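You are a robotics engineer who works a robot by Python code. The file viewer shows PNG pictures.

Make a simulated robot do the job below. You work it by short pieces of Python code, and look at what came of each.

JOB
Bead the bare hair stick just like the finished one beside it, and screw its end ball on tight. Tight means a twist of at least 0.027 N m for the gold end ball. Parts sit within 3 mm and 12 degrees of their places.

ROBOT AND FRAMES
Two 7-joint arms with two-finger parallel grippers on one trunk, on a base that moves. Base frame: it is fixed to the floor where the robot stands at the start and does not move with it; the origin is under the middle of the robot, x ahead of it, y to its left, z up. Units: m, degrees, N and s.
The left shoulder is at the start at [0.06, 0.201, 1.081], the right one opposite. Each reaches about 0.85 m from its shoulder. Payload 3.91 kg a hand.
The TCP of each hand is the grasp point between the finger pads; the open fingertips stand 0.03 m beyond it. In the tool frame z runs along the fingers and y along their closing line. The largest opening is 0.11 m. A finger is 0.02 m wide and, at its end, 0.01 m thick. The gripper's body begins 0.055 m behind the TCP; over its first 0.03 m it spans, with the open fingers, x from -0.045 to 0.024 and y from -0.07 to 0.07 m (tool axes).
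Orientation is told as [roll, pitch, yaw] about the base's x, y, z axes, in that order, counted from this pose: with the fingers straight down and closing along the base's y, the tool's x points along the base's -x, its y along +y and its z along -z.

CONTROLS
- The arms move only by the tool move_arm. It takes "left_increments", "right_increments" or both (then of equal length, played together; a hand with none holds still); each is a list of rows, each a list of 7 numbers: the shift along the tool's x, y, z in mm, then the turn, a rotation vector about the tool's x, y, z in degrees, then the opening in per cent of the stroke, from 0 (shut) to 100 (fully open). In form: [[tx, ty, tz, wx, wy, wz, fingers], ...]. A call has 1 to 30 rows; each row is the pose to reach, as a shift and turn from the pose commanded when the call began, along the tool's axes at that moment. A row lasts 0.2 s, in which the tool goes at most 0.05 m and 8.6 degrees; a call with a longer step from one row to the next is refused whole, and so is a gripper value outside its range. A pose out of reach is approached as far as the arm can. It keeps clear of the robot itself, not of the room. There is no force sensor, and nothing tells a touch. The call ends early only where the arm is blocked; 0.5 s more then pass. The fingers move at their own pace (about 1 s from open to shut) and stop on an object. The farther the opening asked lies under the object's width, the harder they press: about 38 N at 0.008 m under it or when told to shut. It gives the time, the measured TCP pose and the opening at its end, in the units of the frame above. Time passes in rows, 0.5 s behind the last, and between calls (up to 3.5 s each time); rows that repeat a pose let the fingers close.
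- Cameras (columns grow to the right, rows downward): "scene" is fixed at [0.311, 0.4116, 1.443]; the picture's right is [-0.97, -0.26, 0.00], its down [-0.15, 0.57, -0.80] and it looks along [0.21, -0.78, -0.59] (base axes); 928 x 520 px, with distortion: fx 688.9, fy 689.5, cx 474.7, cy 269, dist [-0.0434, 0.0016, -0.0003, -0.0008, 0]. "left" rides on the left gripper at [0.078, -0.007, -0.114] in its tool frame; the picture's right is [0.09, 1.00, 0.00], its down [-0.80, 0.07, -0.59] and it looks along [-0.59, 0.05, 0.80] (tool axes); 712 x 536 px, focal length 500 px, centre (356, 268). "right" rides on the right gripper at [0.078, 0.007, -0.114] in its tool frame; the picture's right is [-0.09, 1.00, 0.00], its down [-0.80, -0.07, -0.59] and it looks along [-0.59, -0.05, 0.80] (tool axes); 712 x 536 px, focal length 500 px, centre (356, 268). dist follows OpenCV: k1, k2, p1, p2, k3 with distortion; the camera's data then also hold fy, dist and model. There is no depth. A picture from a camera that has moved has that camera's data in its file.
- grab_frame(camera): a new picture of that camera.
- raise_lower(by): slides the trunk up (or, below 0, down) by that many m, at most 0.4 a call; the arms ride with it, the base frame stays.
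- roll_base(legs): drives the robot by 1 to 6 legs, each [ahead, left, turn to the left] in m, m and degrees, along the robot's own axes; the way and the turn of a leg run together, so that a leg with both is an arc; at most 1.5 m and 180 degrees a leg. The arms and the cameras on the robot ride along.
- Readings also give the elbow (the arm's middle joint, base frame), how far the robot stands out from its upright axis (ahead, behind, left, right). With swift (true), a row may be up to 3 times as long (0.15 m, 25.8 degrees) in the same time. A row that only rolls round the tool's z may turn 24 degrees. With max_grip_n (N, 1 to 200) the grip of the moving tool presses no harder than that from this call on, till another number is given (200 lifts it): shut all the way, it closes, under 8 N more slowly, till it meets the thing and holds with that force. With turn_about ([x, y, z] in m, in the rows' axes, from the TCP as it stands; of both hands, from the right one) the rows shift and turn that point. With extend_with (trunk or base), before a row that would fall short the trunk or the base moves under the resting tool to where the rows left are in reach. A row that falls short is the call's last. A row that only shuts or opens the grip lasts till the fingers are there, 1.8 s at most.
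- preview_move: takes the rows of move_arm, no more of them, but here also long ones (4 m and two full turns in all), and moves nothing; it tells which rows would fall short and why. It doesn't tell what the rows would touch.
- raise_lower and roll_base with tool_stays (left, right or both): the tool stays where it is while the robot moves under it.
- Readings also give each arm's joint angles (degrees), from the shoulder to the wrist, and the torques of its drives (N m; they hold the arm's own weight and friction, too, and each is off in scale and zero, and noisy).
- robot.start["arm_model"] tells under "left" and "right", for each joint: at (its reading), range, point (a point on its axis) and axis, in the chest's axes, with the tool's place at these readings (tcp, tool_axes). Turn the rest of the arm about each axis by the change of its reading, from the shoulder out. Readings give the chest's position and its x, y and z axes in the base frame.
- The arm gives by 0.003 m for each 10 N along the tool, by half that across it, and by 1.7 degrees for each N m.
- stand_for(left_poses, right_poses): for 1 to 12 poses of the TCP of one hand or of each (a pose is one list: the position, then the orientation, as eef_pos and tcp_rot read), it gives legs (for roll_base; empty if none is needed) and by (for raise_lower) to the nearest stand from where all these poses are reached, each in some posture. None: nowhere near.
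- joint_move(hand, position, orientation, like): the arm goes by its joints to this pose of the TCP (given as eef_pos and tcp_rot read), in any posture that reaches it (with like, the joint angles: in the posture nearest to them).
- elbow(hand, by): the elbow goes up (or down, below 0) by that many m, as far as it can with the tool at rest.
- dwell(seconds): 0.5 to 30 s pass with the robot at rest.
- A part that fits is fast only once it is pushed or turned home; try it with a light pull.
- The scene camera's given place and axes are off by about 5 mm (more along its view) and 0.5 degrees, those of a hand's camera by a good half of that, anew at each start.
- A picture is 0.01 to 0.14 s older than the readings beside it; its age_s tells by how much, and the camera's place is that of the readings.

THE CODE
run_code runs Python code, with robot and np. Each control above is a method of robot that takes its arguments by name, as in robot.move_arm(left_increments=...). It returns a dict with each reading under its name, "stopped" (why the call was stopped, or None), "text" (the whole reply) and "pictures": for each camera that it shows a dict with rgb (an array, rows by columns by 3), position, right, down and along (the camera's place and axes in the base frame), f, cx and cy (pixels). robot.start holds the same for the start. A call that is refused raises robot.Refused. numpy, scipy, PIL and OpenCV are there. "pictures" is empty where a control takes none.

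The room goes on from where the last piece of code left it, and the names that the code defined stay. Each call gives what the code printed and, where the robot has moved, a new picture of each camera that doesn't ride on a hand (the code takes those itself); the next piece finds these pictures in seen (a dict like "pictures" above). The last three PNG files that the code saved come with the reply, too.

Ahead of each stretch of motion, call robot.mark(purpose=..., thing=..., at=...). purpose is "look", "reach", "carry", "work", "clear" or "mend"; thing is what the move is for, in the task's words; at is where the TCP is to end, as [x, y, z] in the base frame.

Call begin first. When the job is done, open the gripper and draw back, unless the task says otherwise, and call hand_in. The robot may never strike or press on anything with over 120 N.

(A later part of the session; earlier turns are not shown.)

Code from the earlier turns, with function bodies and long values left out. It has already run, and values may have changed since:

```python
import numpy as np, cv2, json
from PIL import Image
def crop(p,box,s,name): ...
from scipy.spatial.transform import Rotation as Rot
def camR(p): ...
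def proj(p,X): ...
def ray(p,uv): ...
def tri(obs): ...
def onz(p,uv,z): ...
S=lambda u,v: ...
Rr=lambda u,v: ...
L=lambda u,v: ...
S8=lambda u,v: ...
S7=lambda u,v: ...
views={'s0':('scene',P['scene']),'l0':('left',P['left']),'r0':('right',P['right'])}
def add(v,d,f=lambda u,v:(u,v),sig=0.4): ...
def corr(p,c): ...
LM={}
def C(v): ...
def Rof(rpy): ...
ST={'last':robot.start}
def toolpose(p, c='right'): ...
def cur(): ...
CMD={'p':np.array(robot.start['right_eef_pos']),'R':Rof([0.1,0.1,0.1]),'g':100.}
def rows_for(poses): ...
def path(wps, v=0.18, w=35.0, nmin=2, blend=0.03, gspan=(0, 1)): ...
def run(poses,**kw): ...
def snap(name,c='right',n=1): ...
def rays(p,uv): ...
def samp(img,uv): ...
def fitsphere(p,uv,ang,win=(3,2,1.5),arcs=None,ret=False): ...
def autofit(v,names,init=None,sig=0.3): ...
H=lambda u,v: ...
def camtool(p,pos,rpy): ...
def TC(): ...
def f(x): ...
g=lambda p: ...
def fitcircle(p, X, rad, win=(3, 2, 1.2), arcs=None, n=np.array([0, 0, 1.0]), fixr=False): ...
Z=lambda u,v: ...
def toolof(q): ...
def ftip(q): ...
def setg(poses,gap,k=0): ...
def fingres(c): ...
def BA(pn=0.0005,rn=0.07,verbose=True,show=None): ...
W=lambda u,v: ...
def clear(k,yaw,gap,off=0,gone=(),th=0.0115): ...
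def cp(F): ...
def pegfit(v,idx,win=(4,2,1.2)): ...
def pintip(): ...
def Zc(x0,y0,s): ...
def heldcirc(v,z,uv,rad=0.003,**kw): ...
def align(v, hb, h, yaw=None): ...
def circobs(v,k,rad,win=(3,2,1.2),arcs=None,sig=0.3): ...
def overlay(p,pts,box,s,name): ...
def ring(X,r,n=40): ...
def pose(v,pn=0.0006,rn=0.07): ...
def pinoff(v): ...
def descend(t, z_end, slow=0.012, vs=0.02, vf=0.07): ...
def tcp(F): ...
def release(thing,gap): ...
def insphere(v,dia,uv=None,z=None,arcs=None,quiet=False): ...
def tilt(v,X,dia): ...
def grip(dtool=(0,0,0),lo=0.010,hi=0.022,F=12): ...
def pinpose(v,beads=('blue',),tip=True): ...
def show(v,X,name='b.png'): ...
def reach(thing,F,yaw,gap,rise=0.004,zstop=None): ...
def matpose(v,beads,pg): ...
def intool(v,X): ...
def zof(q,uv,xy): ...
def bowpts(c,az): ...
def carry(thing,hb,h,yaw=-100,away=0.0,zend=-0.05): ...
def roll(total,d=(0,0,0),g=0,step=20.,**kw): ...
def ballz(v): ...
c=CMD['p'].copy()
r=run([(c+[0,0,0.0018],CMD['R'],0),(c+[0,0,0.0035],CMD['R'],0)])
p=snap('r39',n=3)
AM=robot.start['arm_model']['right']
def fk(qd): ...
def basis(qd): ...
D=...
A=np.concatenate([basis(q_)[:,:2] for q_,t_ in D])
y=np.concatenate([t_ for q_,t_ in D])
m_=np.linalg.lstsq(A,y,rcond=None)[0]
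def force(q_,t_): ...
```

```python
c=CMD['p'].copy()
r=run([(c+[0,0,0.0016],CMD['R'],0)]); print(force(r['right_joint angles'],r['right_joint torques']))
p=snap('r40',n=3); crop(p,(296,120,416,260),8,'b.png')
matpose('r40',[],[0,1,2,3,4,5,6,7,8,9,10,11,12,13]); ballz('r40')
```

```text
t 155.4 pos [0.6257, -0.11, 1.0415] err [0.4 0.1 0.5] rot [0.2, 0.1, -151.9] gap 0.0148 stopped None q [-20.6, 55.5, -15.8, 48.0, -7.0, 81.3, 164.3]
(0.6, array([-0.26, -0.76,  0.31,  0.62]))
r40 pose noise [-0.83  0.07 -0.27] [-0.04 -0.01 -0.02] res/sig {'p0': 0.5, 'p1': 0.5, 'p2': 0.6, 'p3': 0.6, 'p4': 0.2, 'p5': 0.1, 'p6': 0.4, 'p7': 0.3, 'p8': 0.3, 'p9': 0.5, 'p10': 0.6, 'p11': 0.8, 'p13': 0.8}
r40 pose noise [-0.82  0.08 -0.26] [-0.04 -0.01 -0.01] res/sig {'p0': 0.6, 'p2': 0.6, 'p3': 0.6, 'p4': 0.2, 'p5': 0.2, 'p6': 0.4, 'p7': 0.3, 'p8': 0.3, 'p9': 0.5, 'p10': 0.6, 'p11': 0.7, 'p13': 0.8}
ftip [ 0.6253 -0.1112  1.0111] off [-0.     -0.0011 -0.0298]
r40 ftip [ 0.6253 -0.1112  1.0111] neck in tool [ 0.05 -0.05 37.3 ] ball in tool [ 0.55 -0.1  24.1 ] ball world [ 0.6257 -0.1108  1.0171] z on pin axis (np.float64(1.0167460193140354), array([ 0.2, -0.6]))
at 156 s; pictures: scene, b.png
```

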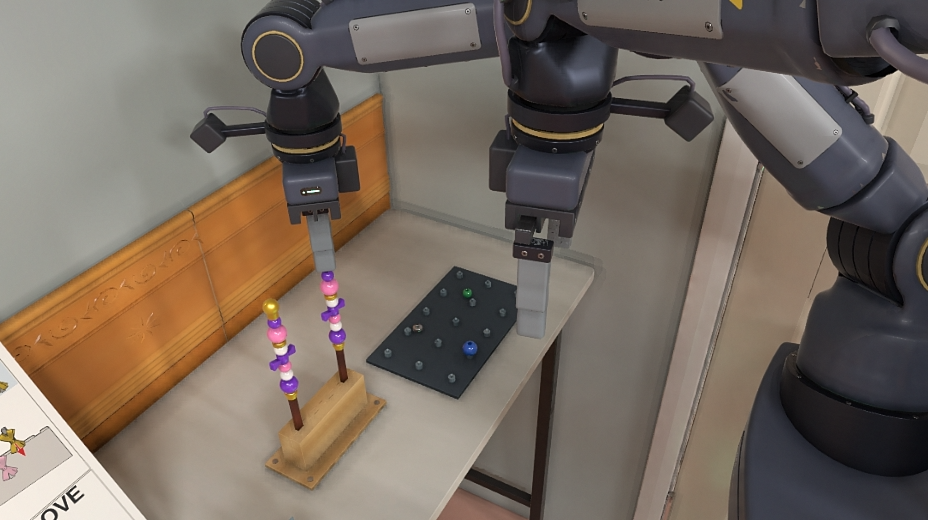

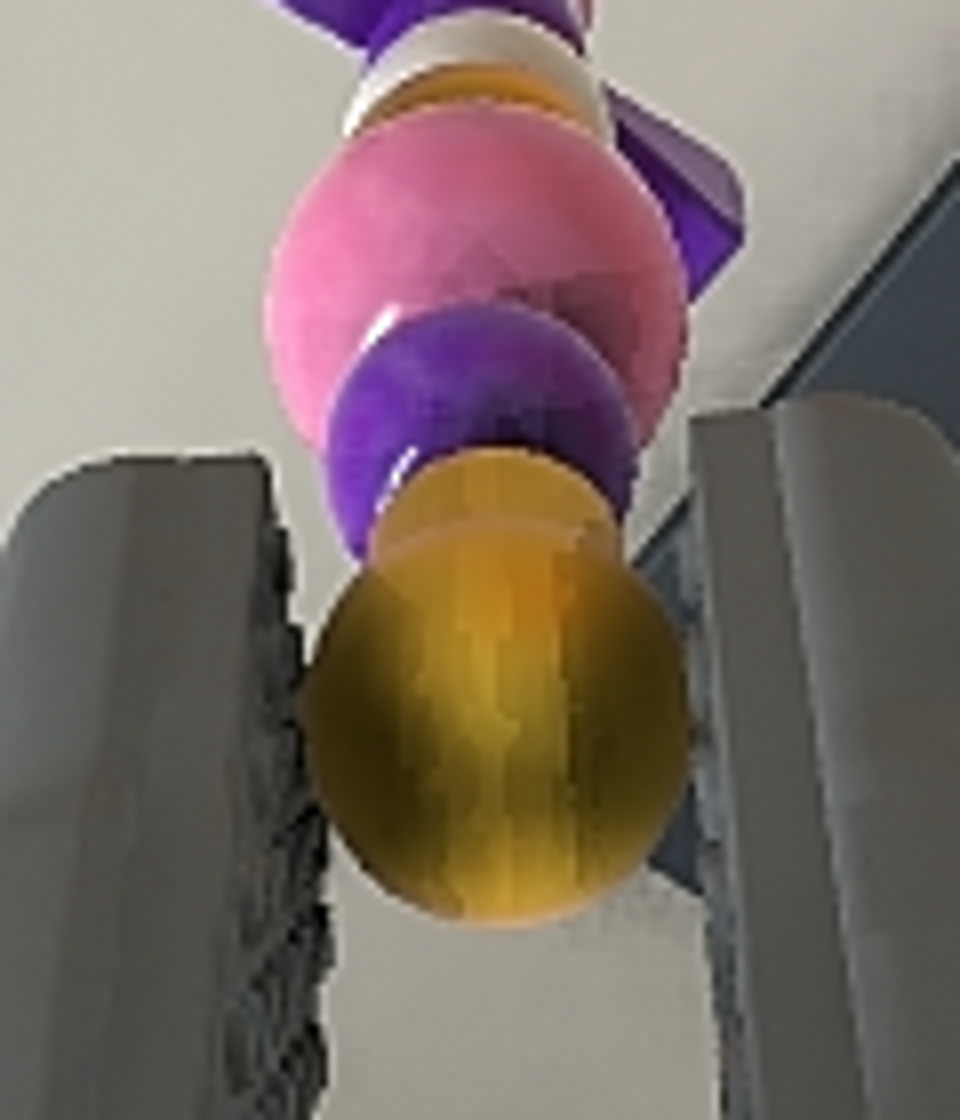

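```python
def rowsrun(rows,**kw):
    r=robot.move_arm(right_increments=[[float(x) for x in a] for a in rows],**kw); ST['last']=r; a=np.array(rows[-1],float)
    CMD['p']=CMD['p']+CMD['R']@a[:3]/1e3; CMD['R']=CMD['R']@Rot.from_rotvec(np.radians(a[3:6])).as_matrix(); CMD['g']=a[6]
    print('t',r['clock'],'pos',r['right_eef_pos'],'err',np.round((np.array(r['right_eef_pos'])-CMD['p'])*1e3,1),'rot',r['right_tcp_rot'],'gap',r['right_finger_gap'],'stopped',r['stopped'],'q7',r['right_joint angles'][6],'t7',r['right_joint torques'][6],'load',force(r['right_joint angles'],r['right_joint torques'])[0],r.get("right joints allow a turn about the tool's z of"))
    if r['stopped']: print(r['text']); raise RuntimeError('stopped')
    return r
def prof(total,step):
    n=int(np.ceil(abs(total)/step)); w=np.r_[0.45,np.ones(n-1),0.55]; return np.cumsum(w)/w.sum()
GO=0.025/0.11*100
def windback(total=-335,pre=0.,d=(0,0,0)):
    dt=CMD['R'].T@np.array(d,float)*1e3
    rows=([[0,0,pre*0.6,0,0,0,0],[0,0,pre,0,0,0,0]] if pre else [])+[[0,0,pre,0,0,0,GO]]+[[dt[0]*f,dt[1]*f,pre+dt[2]*f,0,0,total*f,GO] for f in prof(total,23)]
    return rowsrun(rows)
print(CMD['p'])
r=windback(-335,pre=(CMD['p'][2]-1.0372)*1e3)
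p=snap('r41',n=3); crop(p,(0,0,712,400),2,'a.png'); crop(p,(296,120,416,260),8,'b.png')
matpose('r41',['blue'],[0,1,2,3,4,5,6,7,8,9,10,11,12,13]); ballz('r41')
s=snap('s41','scene',n=5); crop(s,(300,235,360,300),14,'c.png')
```

```text
[ 0.6253 -0.1101  1.041 ]
t 160.2 pos [0.625, -0.1102, 1.0376] err [-0.3 -0.1  0.4] rot [0.2, 0.0, -176.8] gap 0.0249 stopped None q7 -154.1 t7 0.0 load -0.3 [350.0, -20.0]
r41 pose noise [0.14 0.45 0.16] [-0.02 -0.    0.05] res/sig {'blue': 0.4, 'p0': 0.4, 'p1': 0.3, 'p2': 0.4, 'p4': 0.2, 'p5': 0.2, 'p6': 0.5, 'p8': 0.6, 'p9': 0.7, 'p10': 0.5, 'p11': 0.4, 'p12': 0.4, 'p13': 0.7}
r41 pose noise [0.14 0.45 0.15] [-0.02 -0.01  0.05] res/sig {'blue': 0.4, 'p0': 0.4, 'p1': 0.4, 'p2': 0.5, 'p4': 0.2, 'p5': 0.2, 'p6': 0.5, 'p8': 0.6, 'p9': 0.7, 'p10': 0.5, 'p11': 0.5, 'p12': 0.4, 'p13': 0.7}
ftip [ 0.6254 -0.1107  1.0075] off [ 0.0001 -0.0006 -0.0297]
r41 ftip [ 0.6254 -0.1107  1.0075] neck in tool [ 0.3  -0.64 37.3 ] ball in tool [-0.28 -0.7  24.1 ] ball world [ 0.6251 -0.11    1.0134] z on pin axis (np.float64(1.0137209329899464), array([0. , 0.3]))
at 160 s; pictures: scene, a.png, b.png, c.png
```

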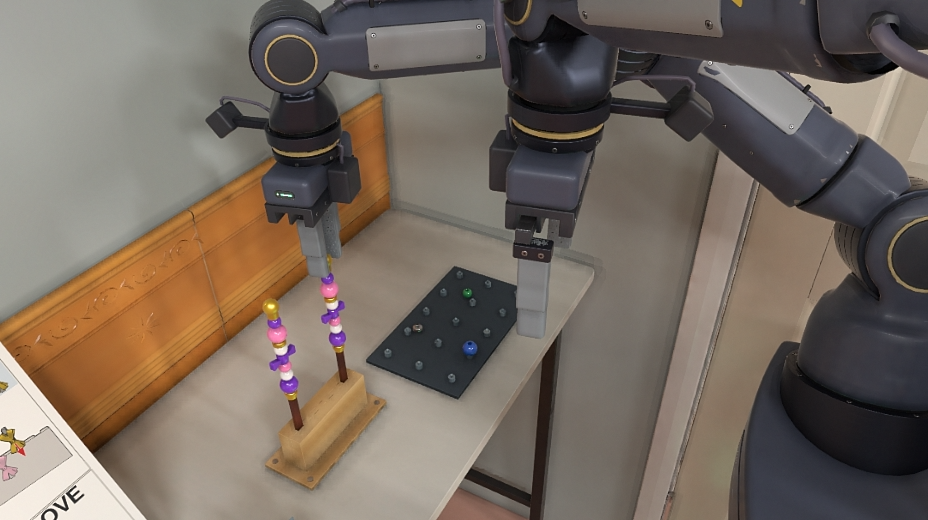

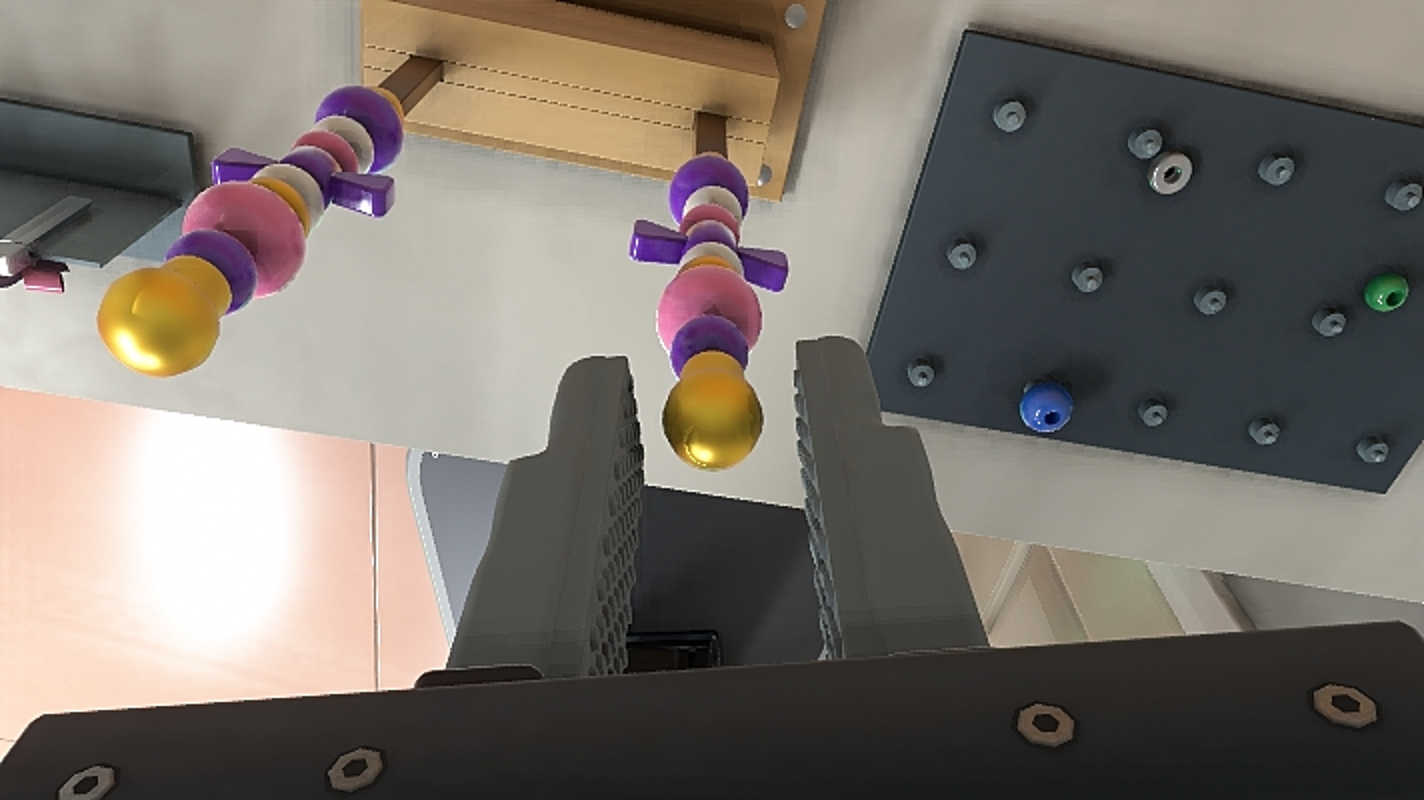

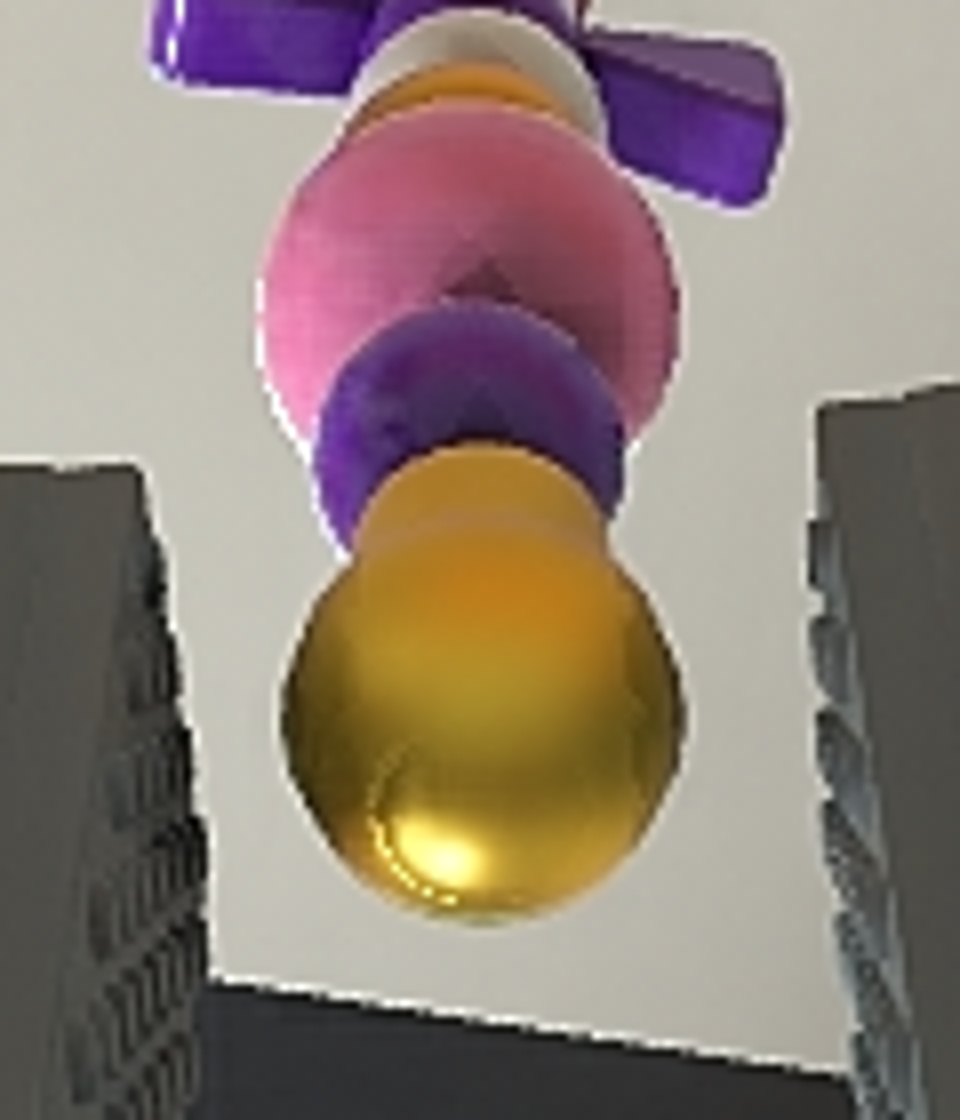

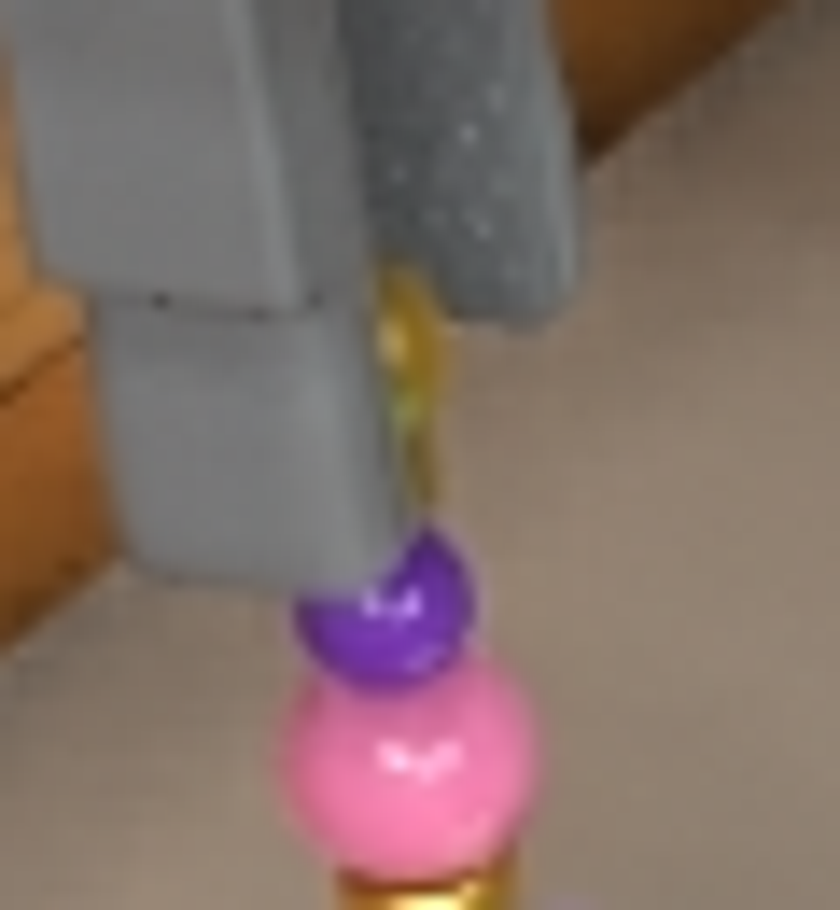

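```python
def stroke(total=335,dz=-0.0007,F=6,d=(0,0)):
    dt=CMD['R'].T@np.array([d[0],d[1],0])*1e3
    rows=[[0,0,0,0,0,0,0]]+[[dt[0]*f,dt[1]*f,-dz*1e3*f,0,0,total*f,0] for f in prof(total,20)]
    return rowsrun(rows,max_grip_n=F)
def rel(v):
    # rows (px) of the neck's edge and of the beads' edges down the middle of the picture
    t=TC(); t['rgb']=views[v][1]['rgb']
    Nb,rn,m,fr=fitcircle(t,np.array([0,0,0.0373]),0.00547,arcs=[(195,345)],fixr=True,win=(5,3,2,1.2)); un=proj(t,Nb); out=[]
    q=C(v); pt,Rt=toolof(q)
    for k,d,z,arcs in(('purple',.007,.9905,[(170,370)]),('pink',.01,.9755,[(150,390)]),('big',.01,.904,[(215,325)])):
        X=np.r_[LM['tip'][:2],z]; u,a_,m,fr=fitsphere(q,proj(q,X),np.arcsin(d/np.linalg.norm(X-q['position'])),arcs=arcs,win=(4,2,1.5)); out.append(np.round(un[1]-(u[1]-a_*500),2))
    print(v,'neck',np.round(un,2),'neck centre below top edge of purple, pink, big purple (px)',out)
r=stroke()
p=snap('r42',n=3); crop(p,(296,120,416,260),8,'b.png')
matpose('r42',[],[0,1,2,3,4,5,6,7,8,9,10,11,12,13]); ballz('r42')
for v in('r36','r41','r38','r39','r40','r42'): rel(v)
```

```text
t 165.6 pos [0.625, -0.1099, 1.0368] err [-0.3  0.2  0.3] rot [-0.3, 0.0, -152.3] gap 0.0151 stopped None q7 165.2 t7 -0.04 load -0.9 [10.0, -350.0]
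r42 pose noise [0.61 0.3  0.15] [-0.03  0.02  0.04] res/sig {'p1': 0.4, 'p2': 0.5, 'p3': 0.4, 'p4': 0.1, 'p5': 0.1, 'p6': 0.6, 'p7': 0.5, 'p8': 0.3, 'p9': 0.3, 'p10': 0.1, 'p11': 0.3, 'p13': 0.7}
r42 pose noise [0.61 0.29 0.12] [-0.03  0.02  0.04] res/sig {'p2': 0.5, 'p3': 0.4, 'p4': 0.0, 'p5': 0.1, 'p6': 0.6, 'p7': 0.5, 'p8': 0.3, 'p9': 0.3, 'p10': 0.1, 'p11': 0.3, 'p13': 0.7}
ftip [ 0.625  -0.1109  1.0074] off [-0.0003 -0.0009 -0.0291]
r42 ftip [ 0.625  -0.1109  1.0074] neck in tool [ 0.31 -0.   37.3 ] ball in tool [ 1.22  0.04 24.1 ] ball world [ 0.6261 -0.1104  1.0133] z on pin axis (np.float64(1.0120015596767102), array([ 0.2, -0.4]))
r36 neck [357.59 190.19] neck centre below top edge of purple, pink, big purple (px) [np.float64(32.12), np.float64(56.48), np.float64(112.01)]
r41 neck [355.69 189.73] neck centre below top edge of purple, pink, big purple (px) [np.float64(31.92), np.float64(56.37), np.float64(112.31)]
r38 neck [357.69 190.39] neck centre below top edge of purple, pink, big purple (px) [np.float64(32.26), np.float64(56.5), np.float64(111.07)]
r39 neck [357.63 190.41] neck centre below top edge of purple, pink, big purple (px) [np.float64(32.42), np.float64(56.56), np.float64(111.53)]
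r40 neck [357.51 190.25] neck centre below top edge of purple, pink, big purple (px) [np.float64(32.43), np.float64(56.86), np.float64(112.59)]
r42 neck [357.63 189.54] neck centre below top edge of purple, pink, big purple (px) [np.float64(31.58), np.float64(56.41), np.float64(112.44)]
at 166 s; pictures: scene, b.png
```

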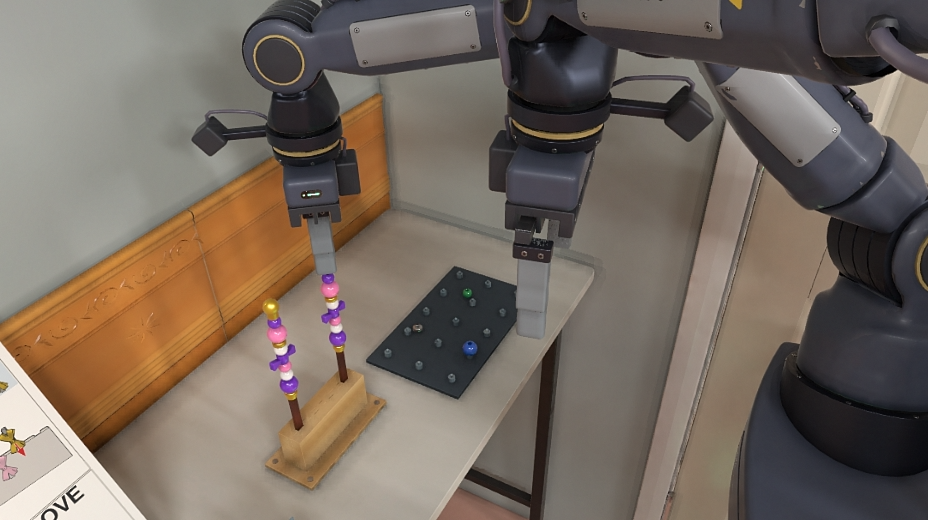

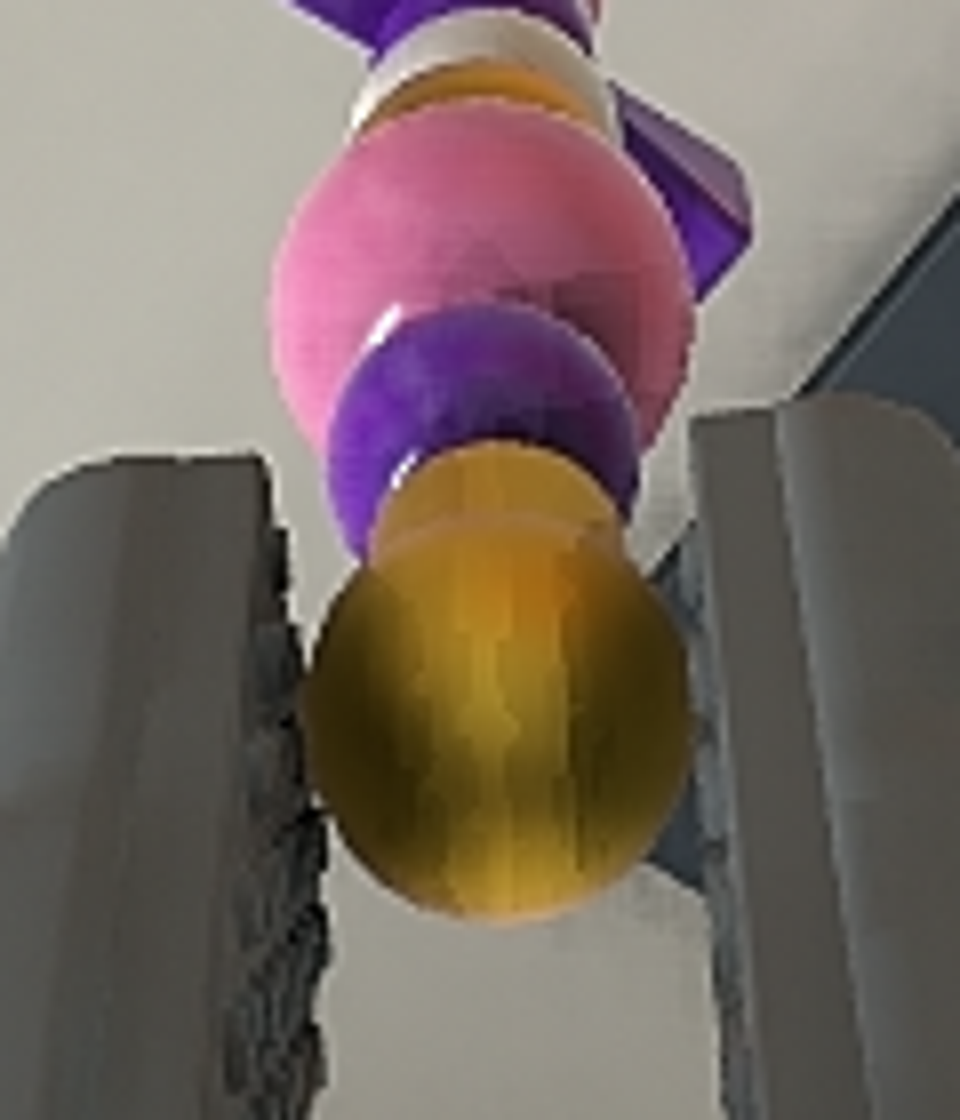

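```python
r=windback(-335,d=(0.0002,0.0003,-0.0004))
p=snap('r43',n=3); matpose('r43',['blue'],[0,1,2,4,5,6,8,9,10,11,12,13]); ballz('r43'); rel('r43'); s43=snap('s43','scene',n=5)
r=stroke(dz=-0.0006)
p=snap('r44',n=3); crop(p,(296,120,416,260),8,'b.png')
matpose('r44',[],[0,1,2,3,4,5,6,7,8,9,10,11,12,13]); ballz('r44'); rel('r44')
```

```text
t 169.9 pos [0.6249, -0.1088, 1.0372] err [-0.6  1.   1.1] rot [0.2, -0.2, -176.8] gap 0.0251 stopped None q7 -153.7 t7 -0.01 load -0.4 [350.0, -20.0]
r43 pose noise [ 0.13  0.37 -0.2 ] [-0.03  0.01  0.18] res/sig {'blue': 0.2, 'p0': 0.3, 'p1': 0.2, 'p2': 0.3, 'p4': 0.2, 'p5': 0.1, 'p6': 0.6, 'p8': 0.4, 'p9': 0.5, 'p10': 0.7, 'p11': 0.9, 'p12': 0.7, 'p13': 0.9}
r43 pose noise [ 0.14  0.38 -0.19] [-0.03  0.01  0.18] res/sig {'blue': 0.2, 'p0': 0.3, 'p1': 0.3, 'p2': 0.3, 'p4': 0.2, 'p5': 0.2, 'p6': 0.6, 'p8': 0.4, 'p9': 0.5, 'p10': 0.7, 'p11': 0.9, 'p12': 0.7, 'p13': 0.9}
ftip [ 0.6254 -0.1107  1.0067] off [-0.0001 -0.0009 -0.0294]
r43 ftip [ 0.6254 -0.1107  1.0067] neck in tool [-0.56 -0.09 37.3 ] ball in tool [-1.17 -0.14 24.1 ] ball world [ 0.6242 -0.1106  1.0126] z on pin axis (np.float64(1.0144644726477705), array([-0. , -0.3]))
r43 neck [357.56 191.88] neck centre below top edge of purple, pink, big purple (px) [np.float64(31.45), np.float64(55.97), np.float64(113.4)]
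t 175.6 pos [0.6248, -0.1086, 1.0369] err [-0.7  1.2  1.4] rot [0.0, -0.2, -152.1] gap 0.0147 stopped None q7 164.8 t7 -0.01 load 0.1 [10.0, -350.0]
r44 pose noise [0.58 0.1  0.15] [-0.02  0.01  0.05] res/sig {'p1': 0.3, 'p2': 0.5, 'p3': 0.5, 'p4': 0.1, 'p5': 0.4, 'p6': 0.5, 'p7': 0.7, 'p8': 0.2, 'p9': 0.3, 'p10': 0.3, 'p11': 0.6, 'p13': 0.7}
r44 pose noise [0.58 0.09 0.15] [-0.02  0.01  0.04] res/sig {'p1': 0.3, 'p2': 0.5, 'p3': 0.5, 'p4': 0.1, 'p5': 0.4, 'p6': 0.5, 'p7': 0.8, 'p8': 0.2, 'p9': 0.2, 'p10': 0.3, 'p11': 0.6, 'p13': 0.7}
ftip [ 0.6254 -0.1098  1.0067] off [-0.0001 -0.0001 -0.0288]
r44 ftip [ 0.6254 -0.1098  1.0067] neck in tool [-0.6  -0.03 37.3 ] ball in tool [-0.51 -0.05 24.1 ] ball world [ 0.625  -0.11    1.0126] z on pin axis (np.float64(1.0128708628136405), array([-0.2,  0.4]))
r44 neck [357.73 191.96] neck centre below top edge of purple, pink, big purple (px) [np.float64(31.17), np.float64(56.07), np.float64(113.1)]
at 176 s; pictures: scene, b.png
```

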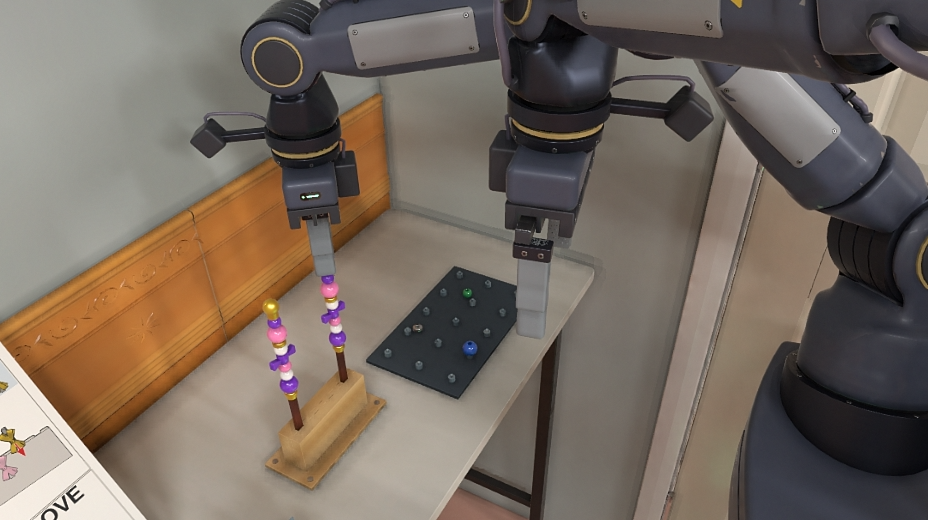

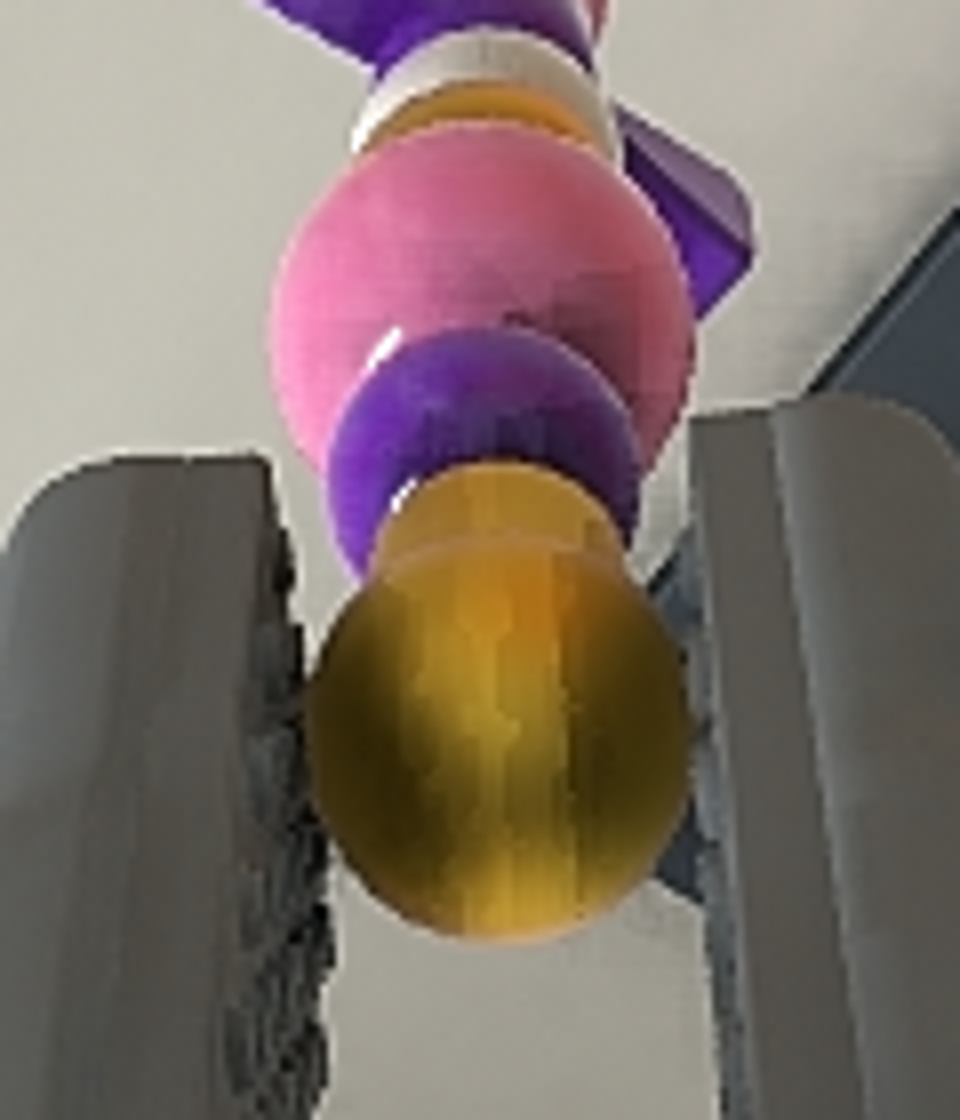

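```python
r=windback(-335,d=(0,0,-0.0001))
p=snap('r45',n=3); matpose('r45',['blue'],[0,1,2,4,5,6,8,9,10,11,12,13]); ballz('r45'); rel('r45'); s45=snap('s45','scene',n=5)
r=stroke(dz=-0.0005)
p=snap('r46',n=3); crop(p,(296,120,416,260),8,'b.png')
matpose('r46',[],[0,1,2,3,4,5,6,7,8,9,10,11,12,13]); ballz('r46'); rel('r46')
ims=[crop(views[v][1],(312,248,342,300),14,'t.png') for v in('s36','s41','s43','s45')]
im=Image.new('RGB',(1680,728))
for i,a in enumerate(ims): im.paste(a,(420*i,0))
im.save('a.png')
```

```text
t 179.8 pos [0.6263, -0.1095, 1.0343] err [ 0.8  0.3 -1.1] rot [-0.1, 0.0, -177.1] gap 0.0245 stopped None q7 -153.7 t7 0.05 load 1.0 [350.0, -20.0]
r45 pose noise [0.36 0.12 0.36] [-0.03 -0.    0.05] res/sig {'blue': 0.3, 'p0': 0.1, 'p1': 0.4, 'p2': 0.5, 'p4': 0.4, 'p5': 0.3, 'p6': 0.5, 'p8': 0.8, 'p9': 0.4, 'p10': 0.1, 'p11': 0.4, 'p12': 0.6, 'p13': 0.6}
r45 pose noise [0.32 0.16 0.27] [-0.02 -0.    0.05] res/sig {'blue': 0.3, 'p0': 0.1, 'p1': 0.3, 'p2': 0.6, 'p4': 0.6, 'p5': 0.3, 'p6': 0.5, 'p9': 0.5, 'p10': 0.2, 'p11': 0.4, 'p12': 0.6, 'p13': 0.5}
ftip [ 0.6258 -0.1101  1.0057] off [ 0.0003 -0.0003 -0.0297]
r45 ftip [ 0.6258 -0.1101  1.0057] neck in tool [-0.83  0.27 37.3 ] ball in tool [-0.73  0.29 24.1 ] ball world [ 0.6251 -0.1104  1.0116] z on pin axis (np.float64(1.01194585460074), array([-0. , -0.1]))
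r45 neck [358.69 192.5 ] neck centre below top edge of purple, pink, big purple (px) [np.float64(30.4), np.float64(55.44), np.float64(112.66)]
t 185.7 pos [0.6259, -0.1092, 1.0342] err [ 0.4  0.6 -0.7] rot [0.0, 0.2, -152.1] gap 0.0149 stopped None q7 165.2 t7 -0.01 load 0.1 [10.0, -350.0]
r46 pose noise [ 0.03  0.26 -0.06] [-0.03  0.    0.04] res/sig {'p2': 0.6, 'p4': 0.2, 'p5': 0.3, 'p6': 0.5, 'p7': 0.8, 'p8': 0.4, 'p9': 0.3, 'p10': 0.3, 'p11': 0.6, 'p13': 0.6}
r46 pose noise [ 0.03  0.27 -0.05] [-0.03  0.    0.04] res/sig {'p2': 0.5, 'p4': 0.2, 'p5': 0.3, 'p6': 0.5, 'p7': 0.9, 'p8': 0.4, 'p9': 0.3, 'p10': 0.4, 'p11': 0.6, 'p13': 0.6, 'p3': 0.4}
ftip [ 0.6256 -0.1097  1.0054] off [ 0.0001  0.0001 -0.0295]
r46 ftip [ 0.6256 -0.1097  1.0054] neck in tool [-0.65  0.01 37.3 ] ball in tool [-0.31 -0.1  24.1 ] ball world [ 0.6253 -0.1098  1.0113] z on pin axis (np.float64(1.010954717969156), array([-0.2,  0.5]))
r46 neck [357.91 192.09] neck centre below top edge of purple, pink, big purple (px) [np.float64(30.16), np.float64(55.17), np.float64(111.65)]
at 186 s; pictures: scene, b.png, t.png, a.png
```

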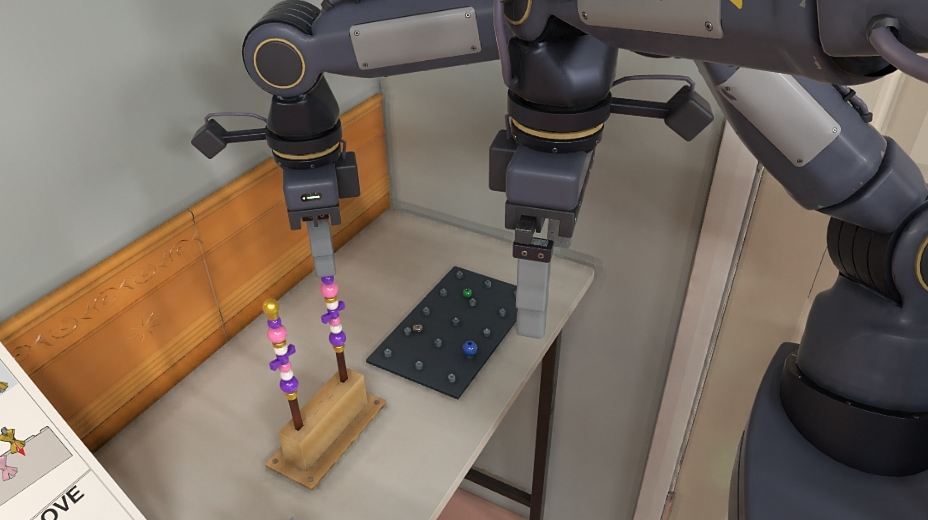

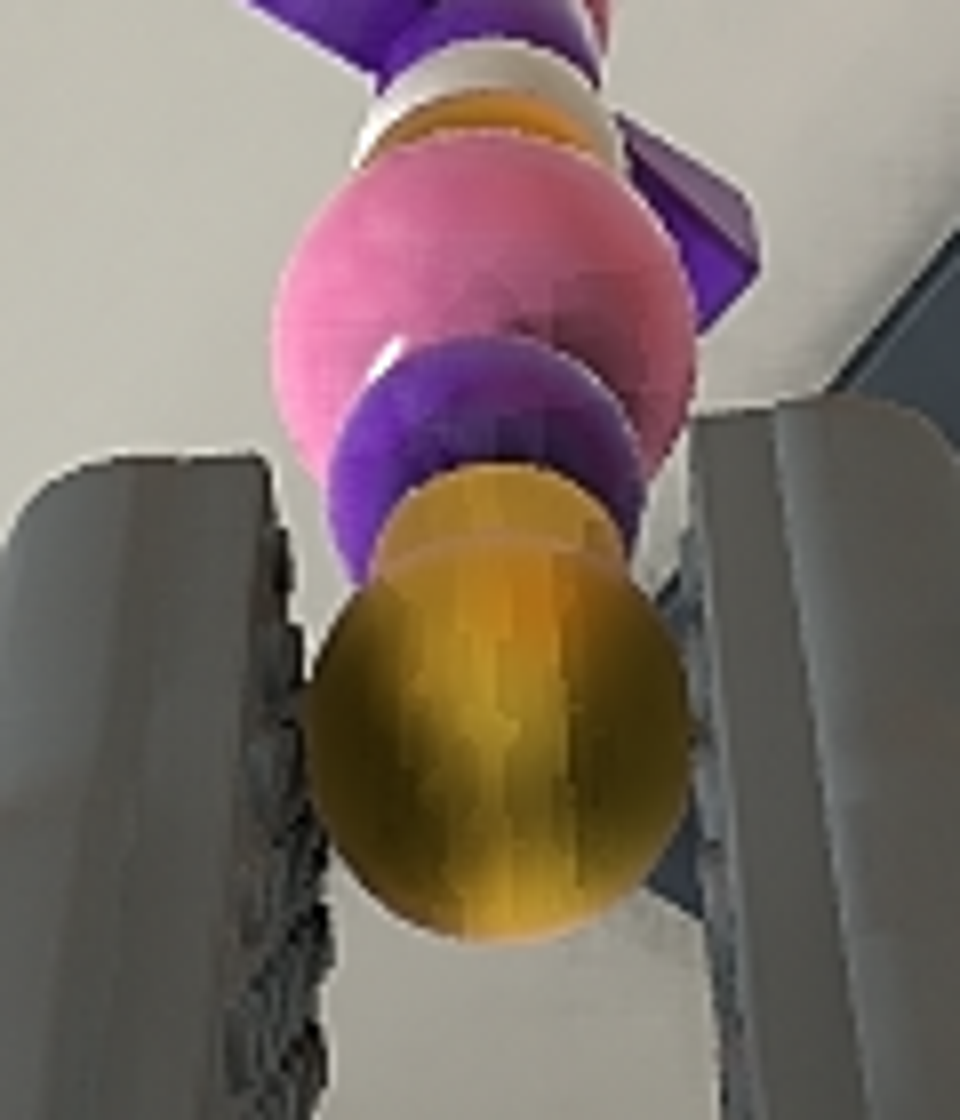

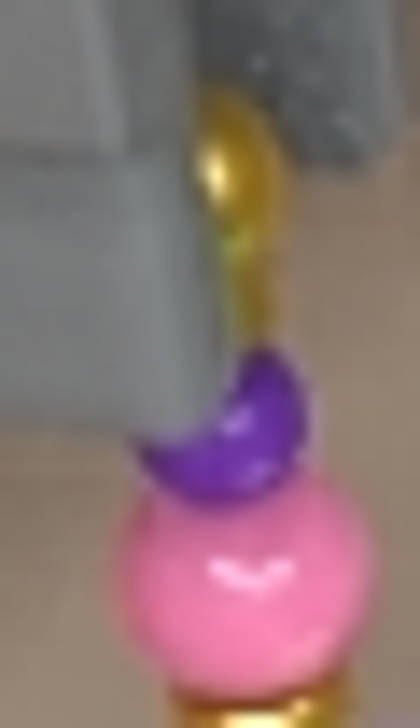

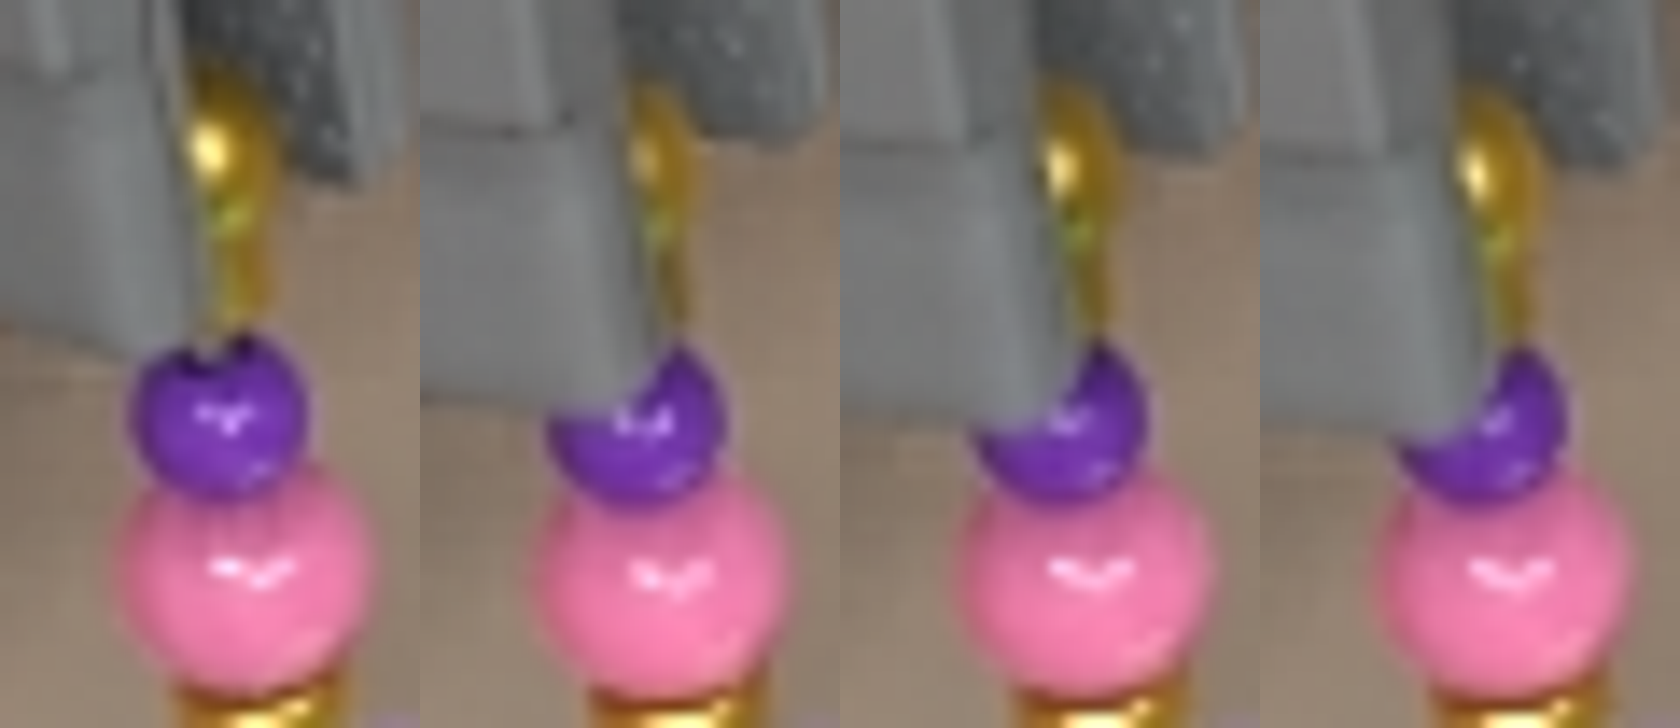

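```python
r=windback(-335,d=(0,0,-0.0001))
p=snap('r47',n=3); matpose('r47',['blue'],[0,1,2,4,5,6,8,9,10,11,12,13]); ballz('r47'); rel('r47'); s47=snap('s47','scene',n=5)
r=stroke(dz=-0.0005)
p=snap('r48',n=3); crop(p,(296,120,416,260),8,'b.png'); crop(p,(0,0,712,400),2,'a.png')
matpose('r48',[],[0,1,2,3,4,5,6,7,8,9,10,11,12,13]); ballz('r48'); rel('r48')
```

```text
t 189.8 pos [0.6244, -0.1107, 1.0353] err [-1.1 -0.9  0.5] rot [0.0, 0.0, -177.2] gap 0.0253 stopped None q7 -153.5 t7 0.0 load -0.5 [350.0, -20.0]
r47 pose noise [0.74 0.06 0.44] [ 0.01 -0.02  0.06] res/sig {'blue': 0.2, 'p0': 0.7, 'p1': 0.5, 'p2': 0.3, 'p4': 0.7, 'p5': 0.5, 'p6': 0.5, 'p9': 0.6, 'p10': 0.3, 'p11': 0.3, 'p12': 0.4, 'p13': 0.4}
r47 pose noise [0.75 0.05 0.45] [ 0.01 -0.02  0.06] res/sig {'blue': 0.2, 'p0': 0.7, 'p1': 0.5, 'p2': 0.3, 'p4': 0.7, 'p5': 0.5, 'p6': 0.5, 'p9': 0.6, 'p10': 0.4, 'p11': 0.4, 'p12': 0.4, 'p13': 0.4}
ftip [ 0.6255 -0.1106  1.005 ] off [ 0.     -0.0008 -0.0298]
r47 ftip [ 0.6255 -0.1106  1.005 ] neck in tool [ 0.01 -1.23 37.3 ] ball in tool [-2.58 -0.16 24.1 ] ball world [ 0.6229 -0.1105  1.0109] z on pin axis (np.float64(1.0149449786504463), array([-0. , -0.3]))
r47 neck [354.02 190.64] neck centre below top edge of purple, pink, big purple (px) [np.float64(29.56), np.float64(54.19), np.float64(110.67)]
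t 195.1 pos [0.6257, -0.1094, 1.0343] err [ 0.2  0.4 -0. ] rot [0.1, -0.1, -152.1] gap 0.015 stopped None q7 165.0 t7 0.03 load -0.3 [10.0, -350.0]
r48 pose noise [ 0.16  0.36 -0.32] [-0.04  0.03  0.04] res/sig {'p1': 0.3, 'p2': 0.1, 'p3': 0.3, 'p4': 0.3, 'p6': 0.4, 'p7': 0.8, 'p8': 0.3, 'p9': 0.5, 'p10': 0.3, 'p11': 0.3, 'p13': 0.8}
r48 pose noise [ 0.15  0.36 -0.32] [-0.04  0.03  0.04] res/sig {'p1': 0.3, 'p2': 0.1, 'p3': 0.3, 'p4': 0.3, 'p6': 0.4, 'p7': 0.8, 'p8': 0.3, 'p9': 0.5, 'p10': 0.3, 'p11': 0.3, 'p13': 0.8}
ftip [ 0.6259 -0.1107  1.0041] off [ 0.0004 -0.0009 -0.0302]
r48 ftip [ 0.6259 -0.1107  1.0041] neck in tool [-0.64 -0.15 37.3 ] ball in tool [-0.16 -0.11 24.1 ] ball world [ 0.6257 -0.1107  1.01  ] z on pin axis (np.float64(1.0095800916295596), array([ 0.2, -0.4]))
r48 neck [357.4 192.1] neck centre below top edge of purple, pink, big purple (px) [np.float64(30.68), np.float64(55.44), np.float64(112.28)]
at 195 s; pictures: scene, b.png, a.png
```

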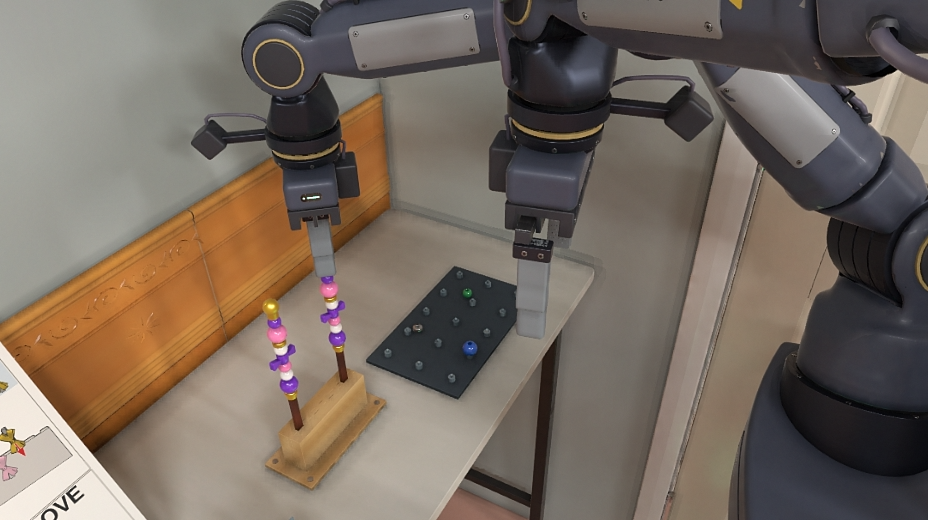

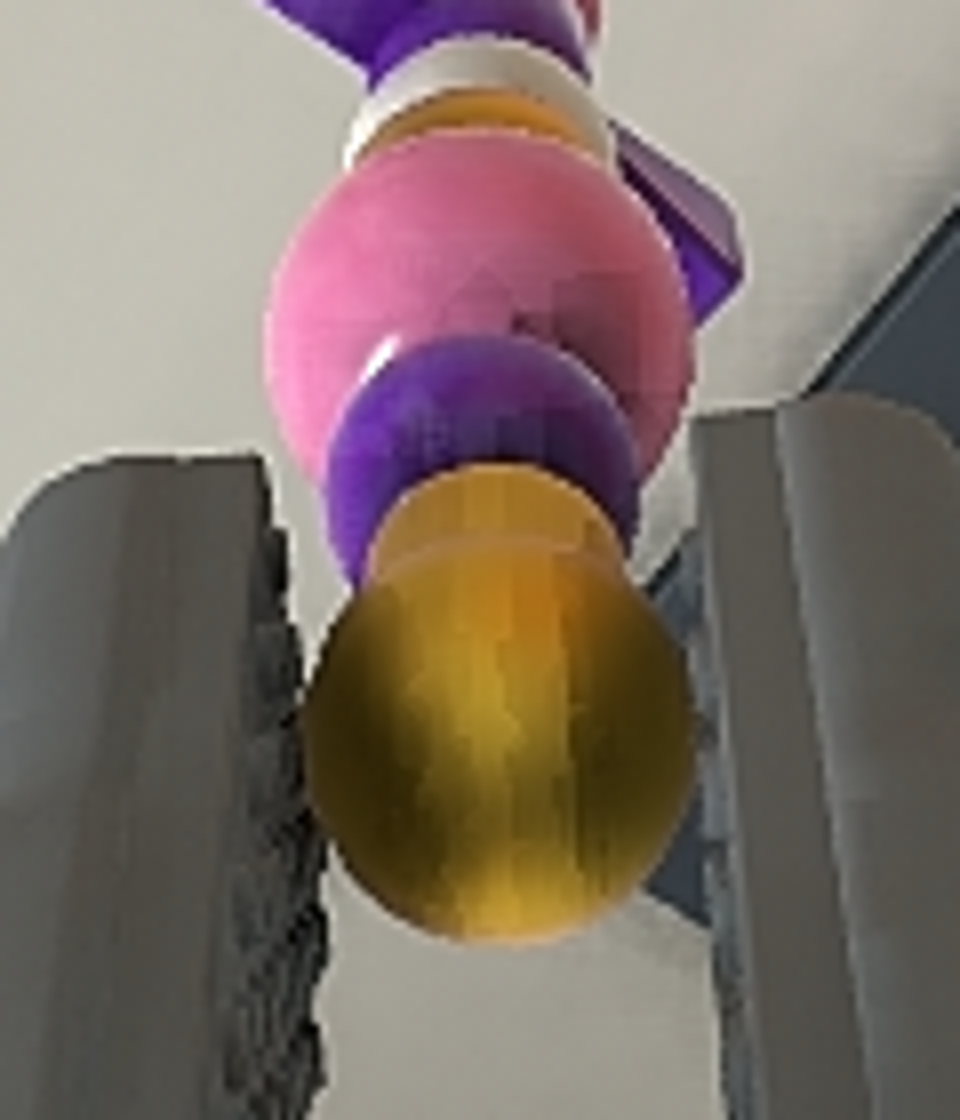

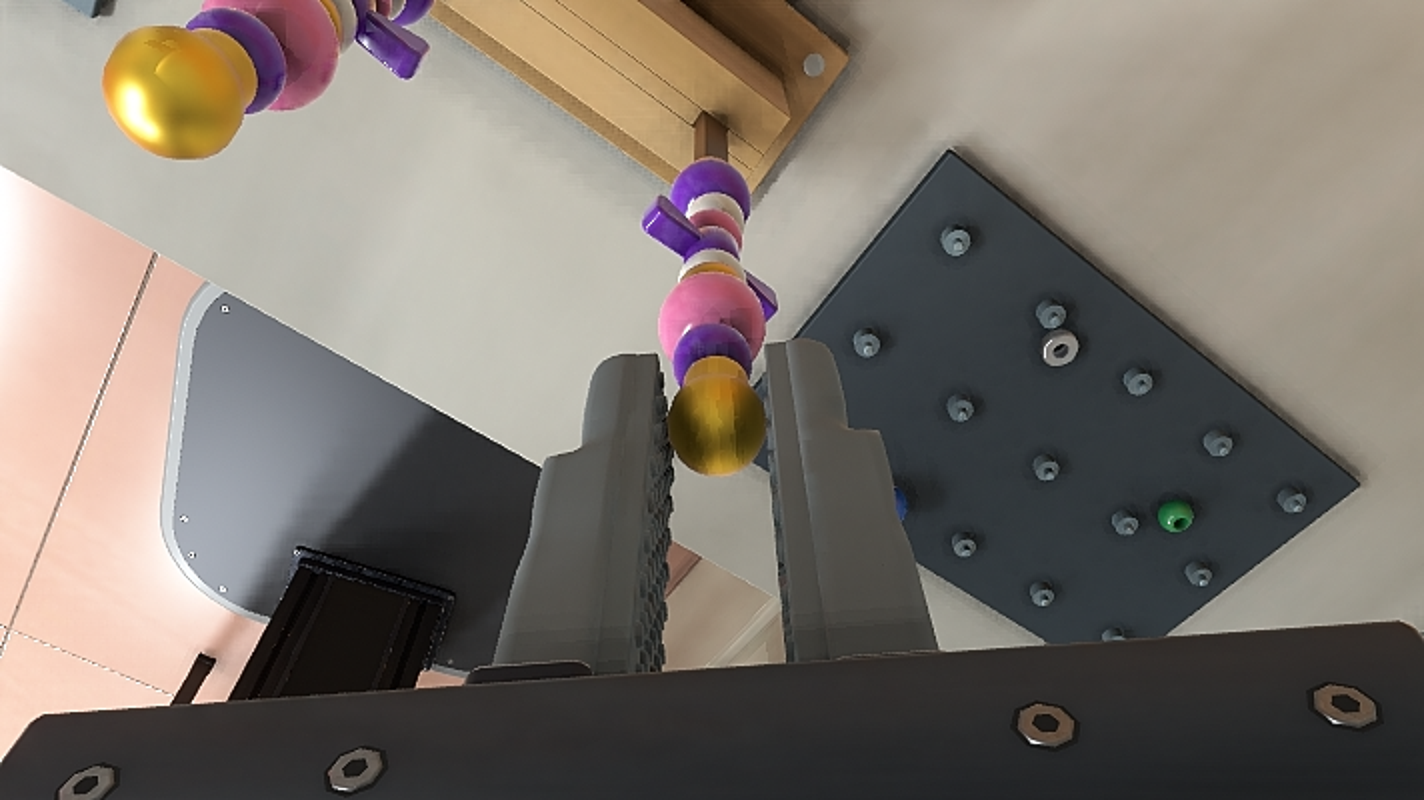

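```python
def strip(vs,box,s,name):
    ims=[Image.fromarray(views[v][1]['rgb']).crop(box).resize(((box[2]-box[0])*s,(box[3]-box[1])*s),Image.BICUBIC) for v in vs]
    im=Image.new('RGB',(ims[0].width*len(ims),ims[0].height))
    for i,a in enumerate(ims): im.paste(a,(a.width*i,0))
    im.save(name)
strip(['r41','r43','r45','r47'],(322,125,392,245),7,'a.png')
strip(['r42','r44','r46','r48'],(322,125,392,245),7,'b.png')
strip(['s41','s43','s45','s47'],(312,248,342,300),14,'c.png')
```

```text
at 195 s; pictures: a.png, b.png, c.png
```

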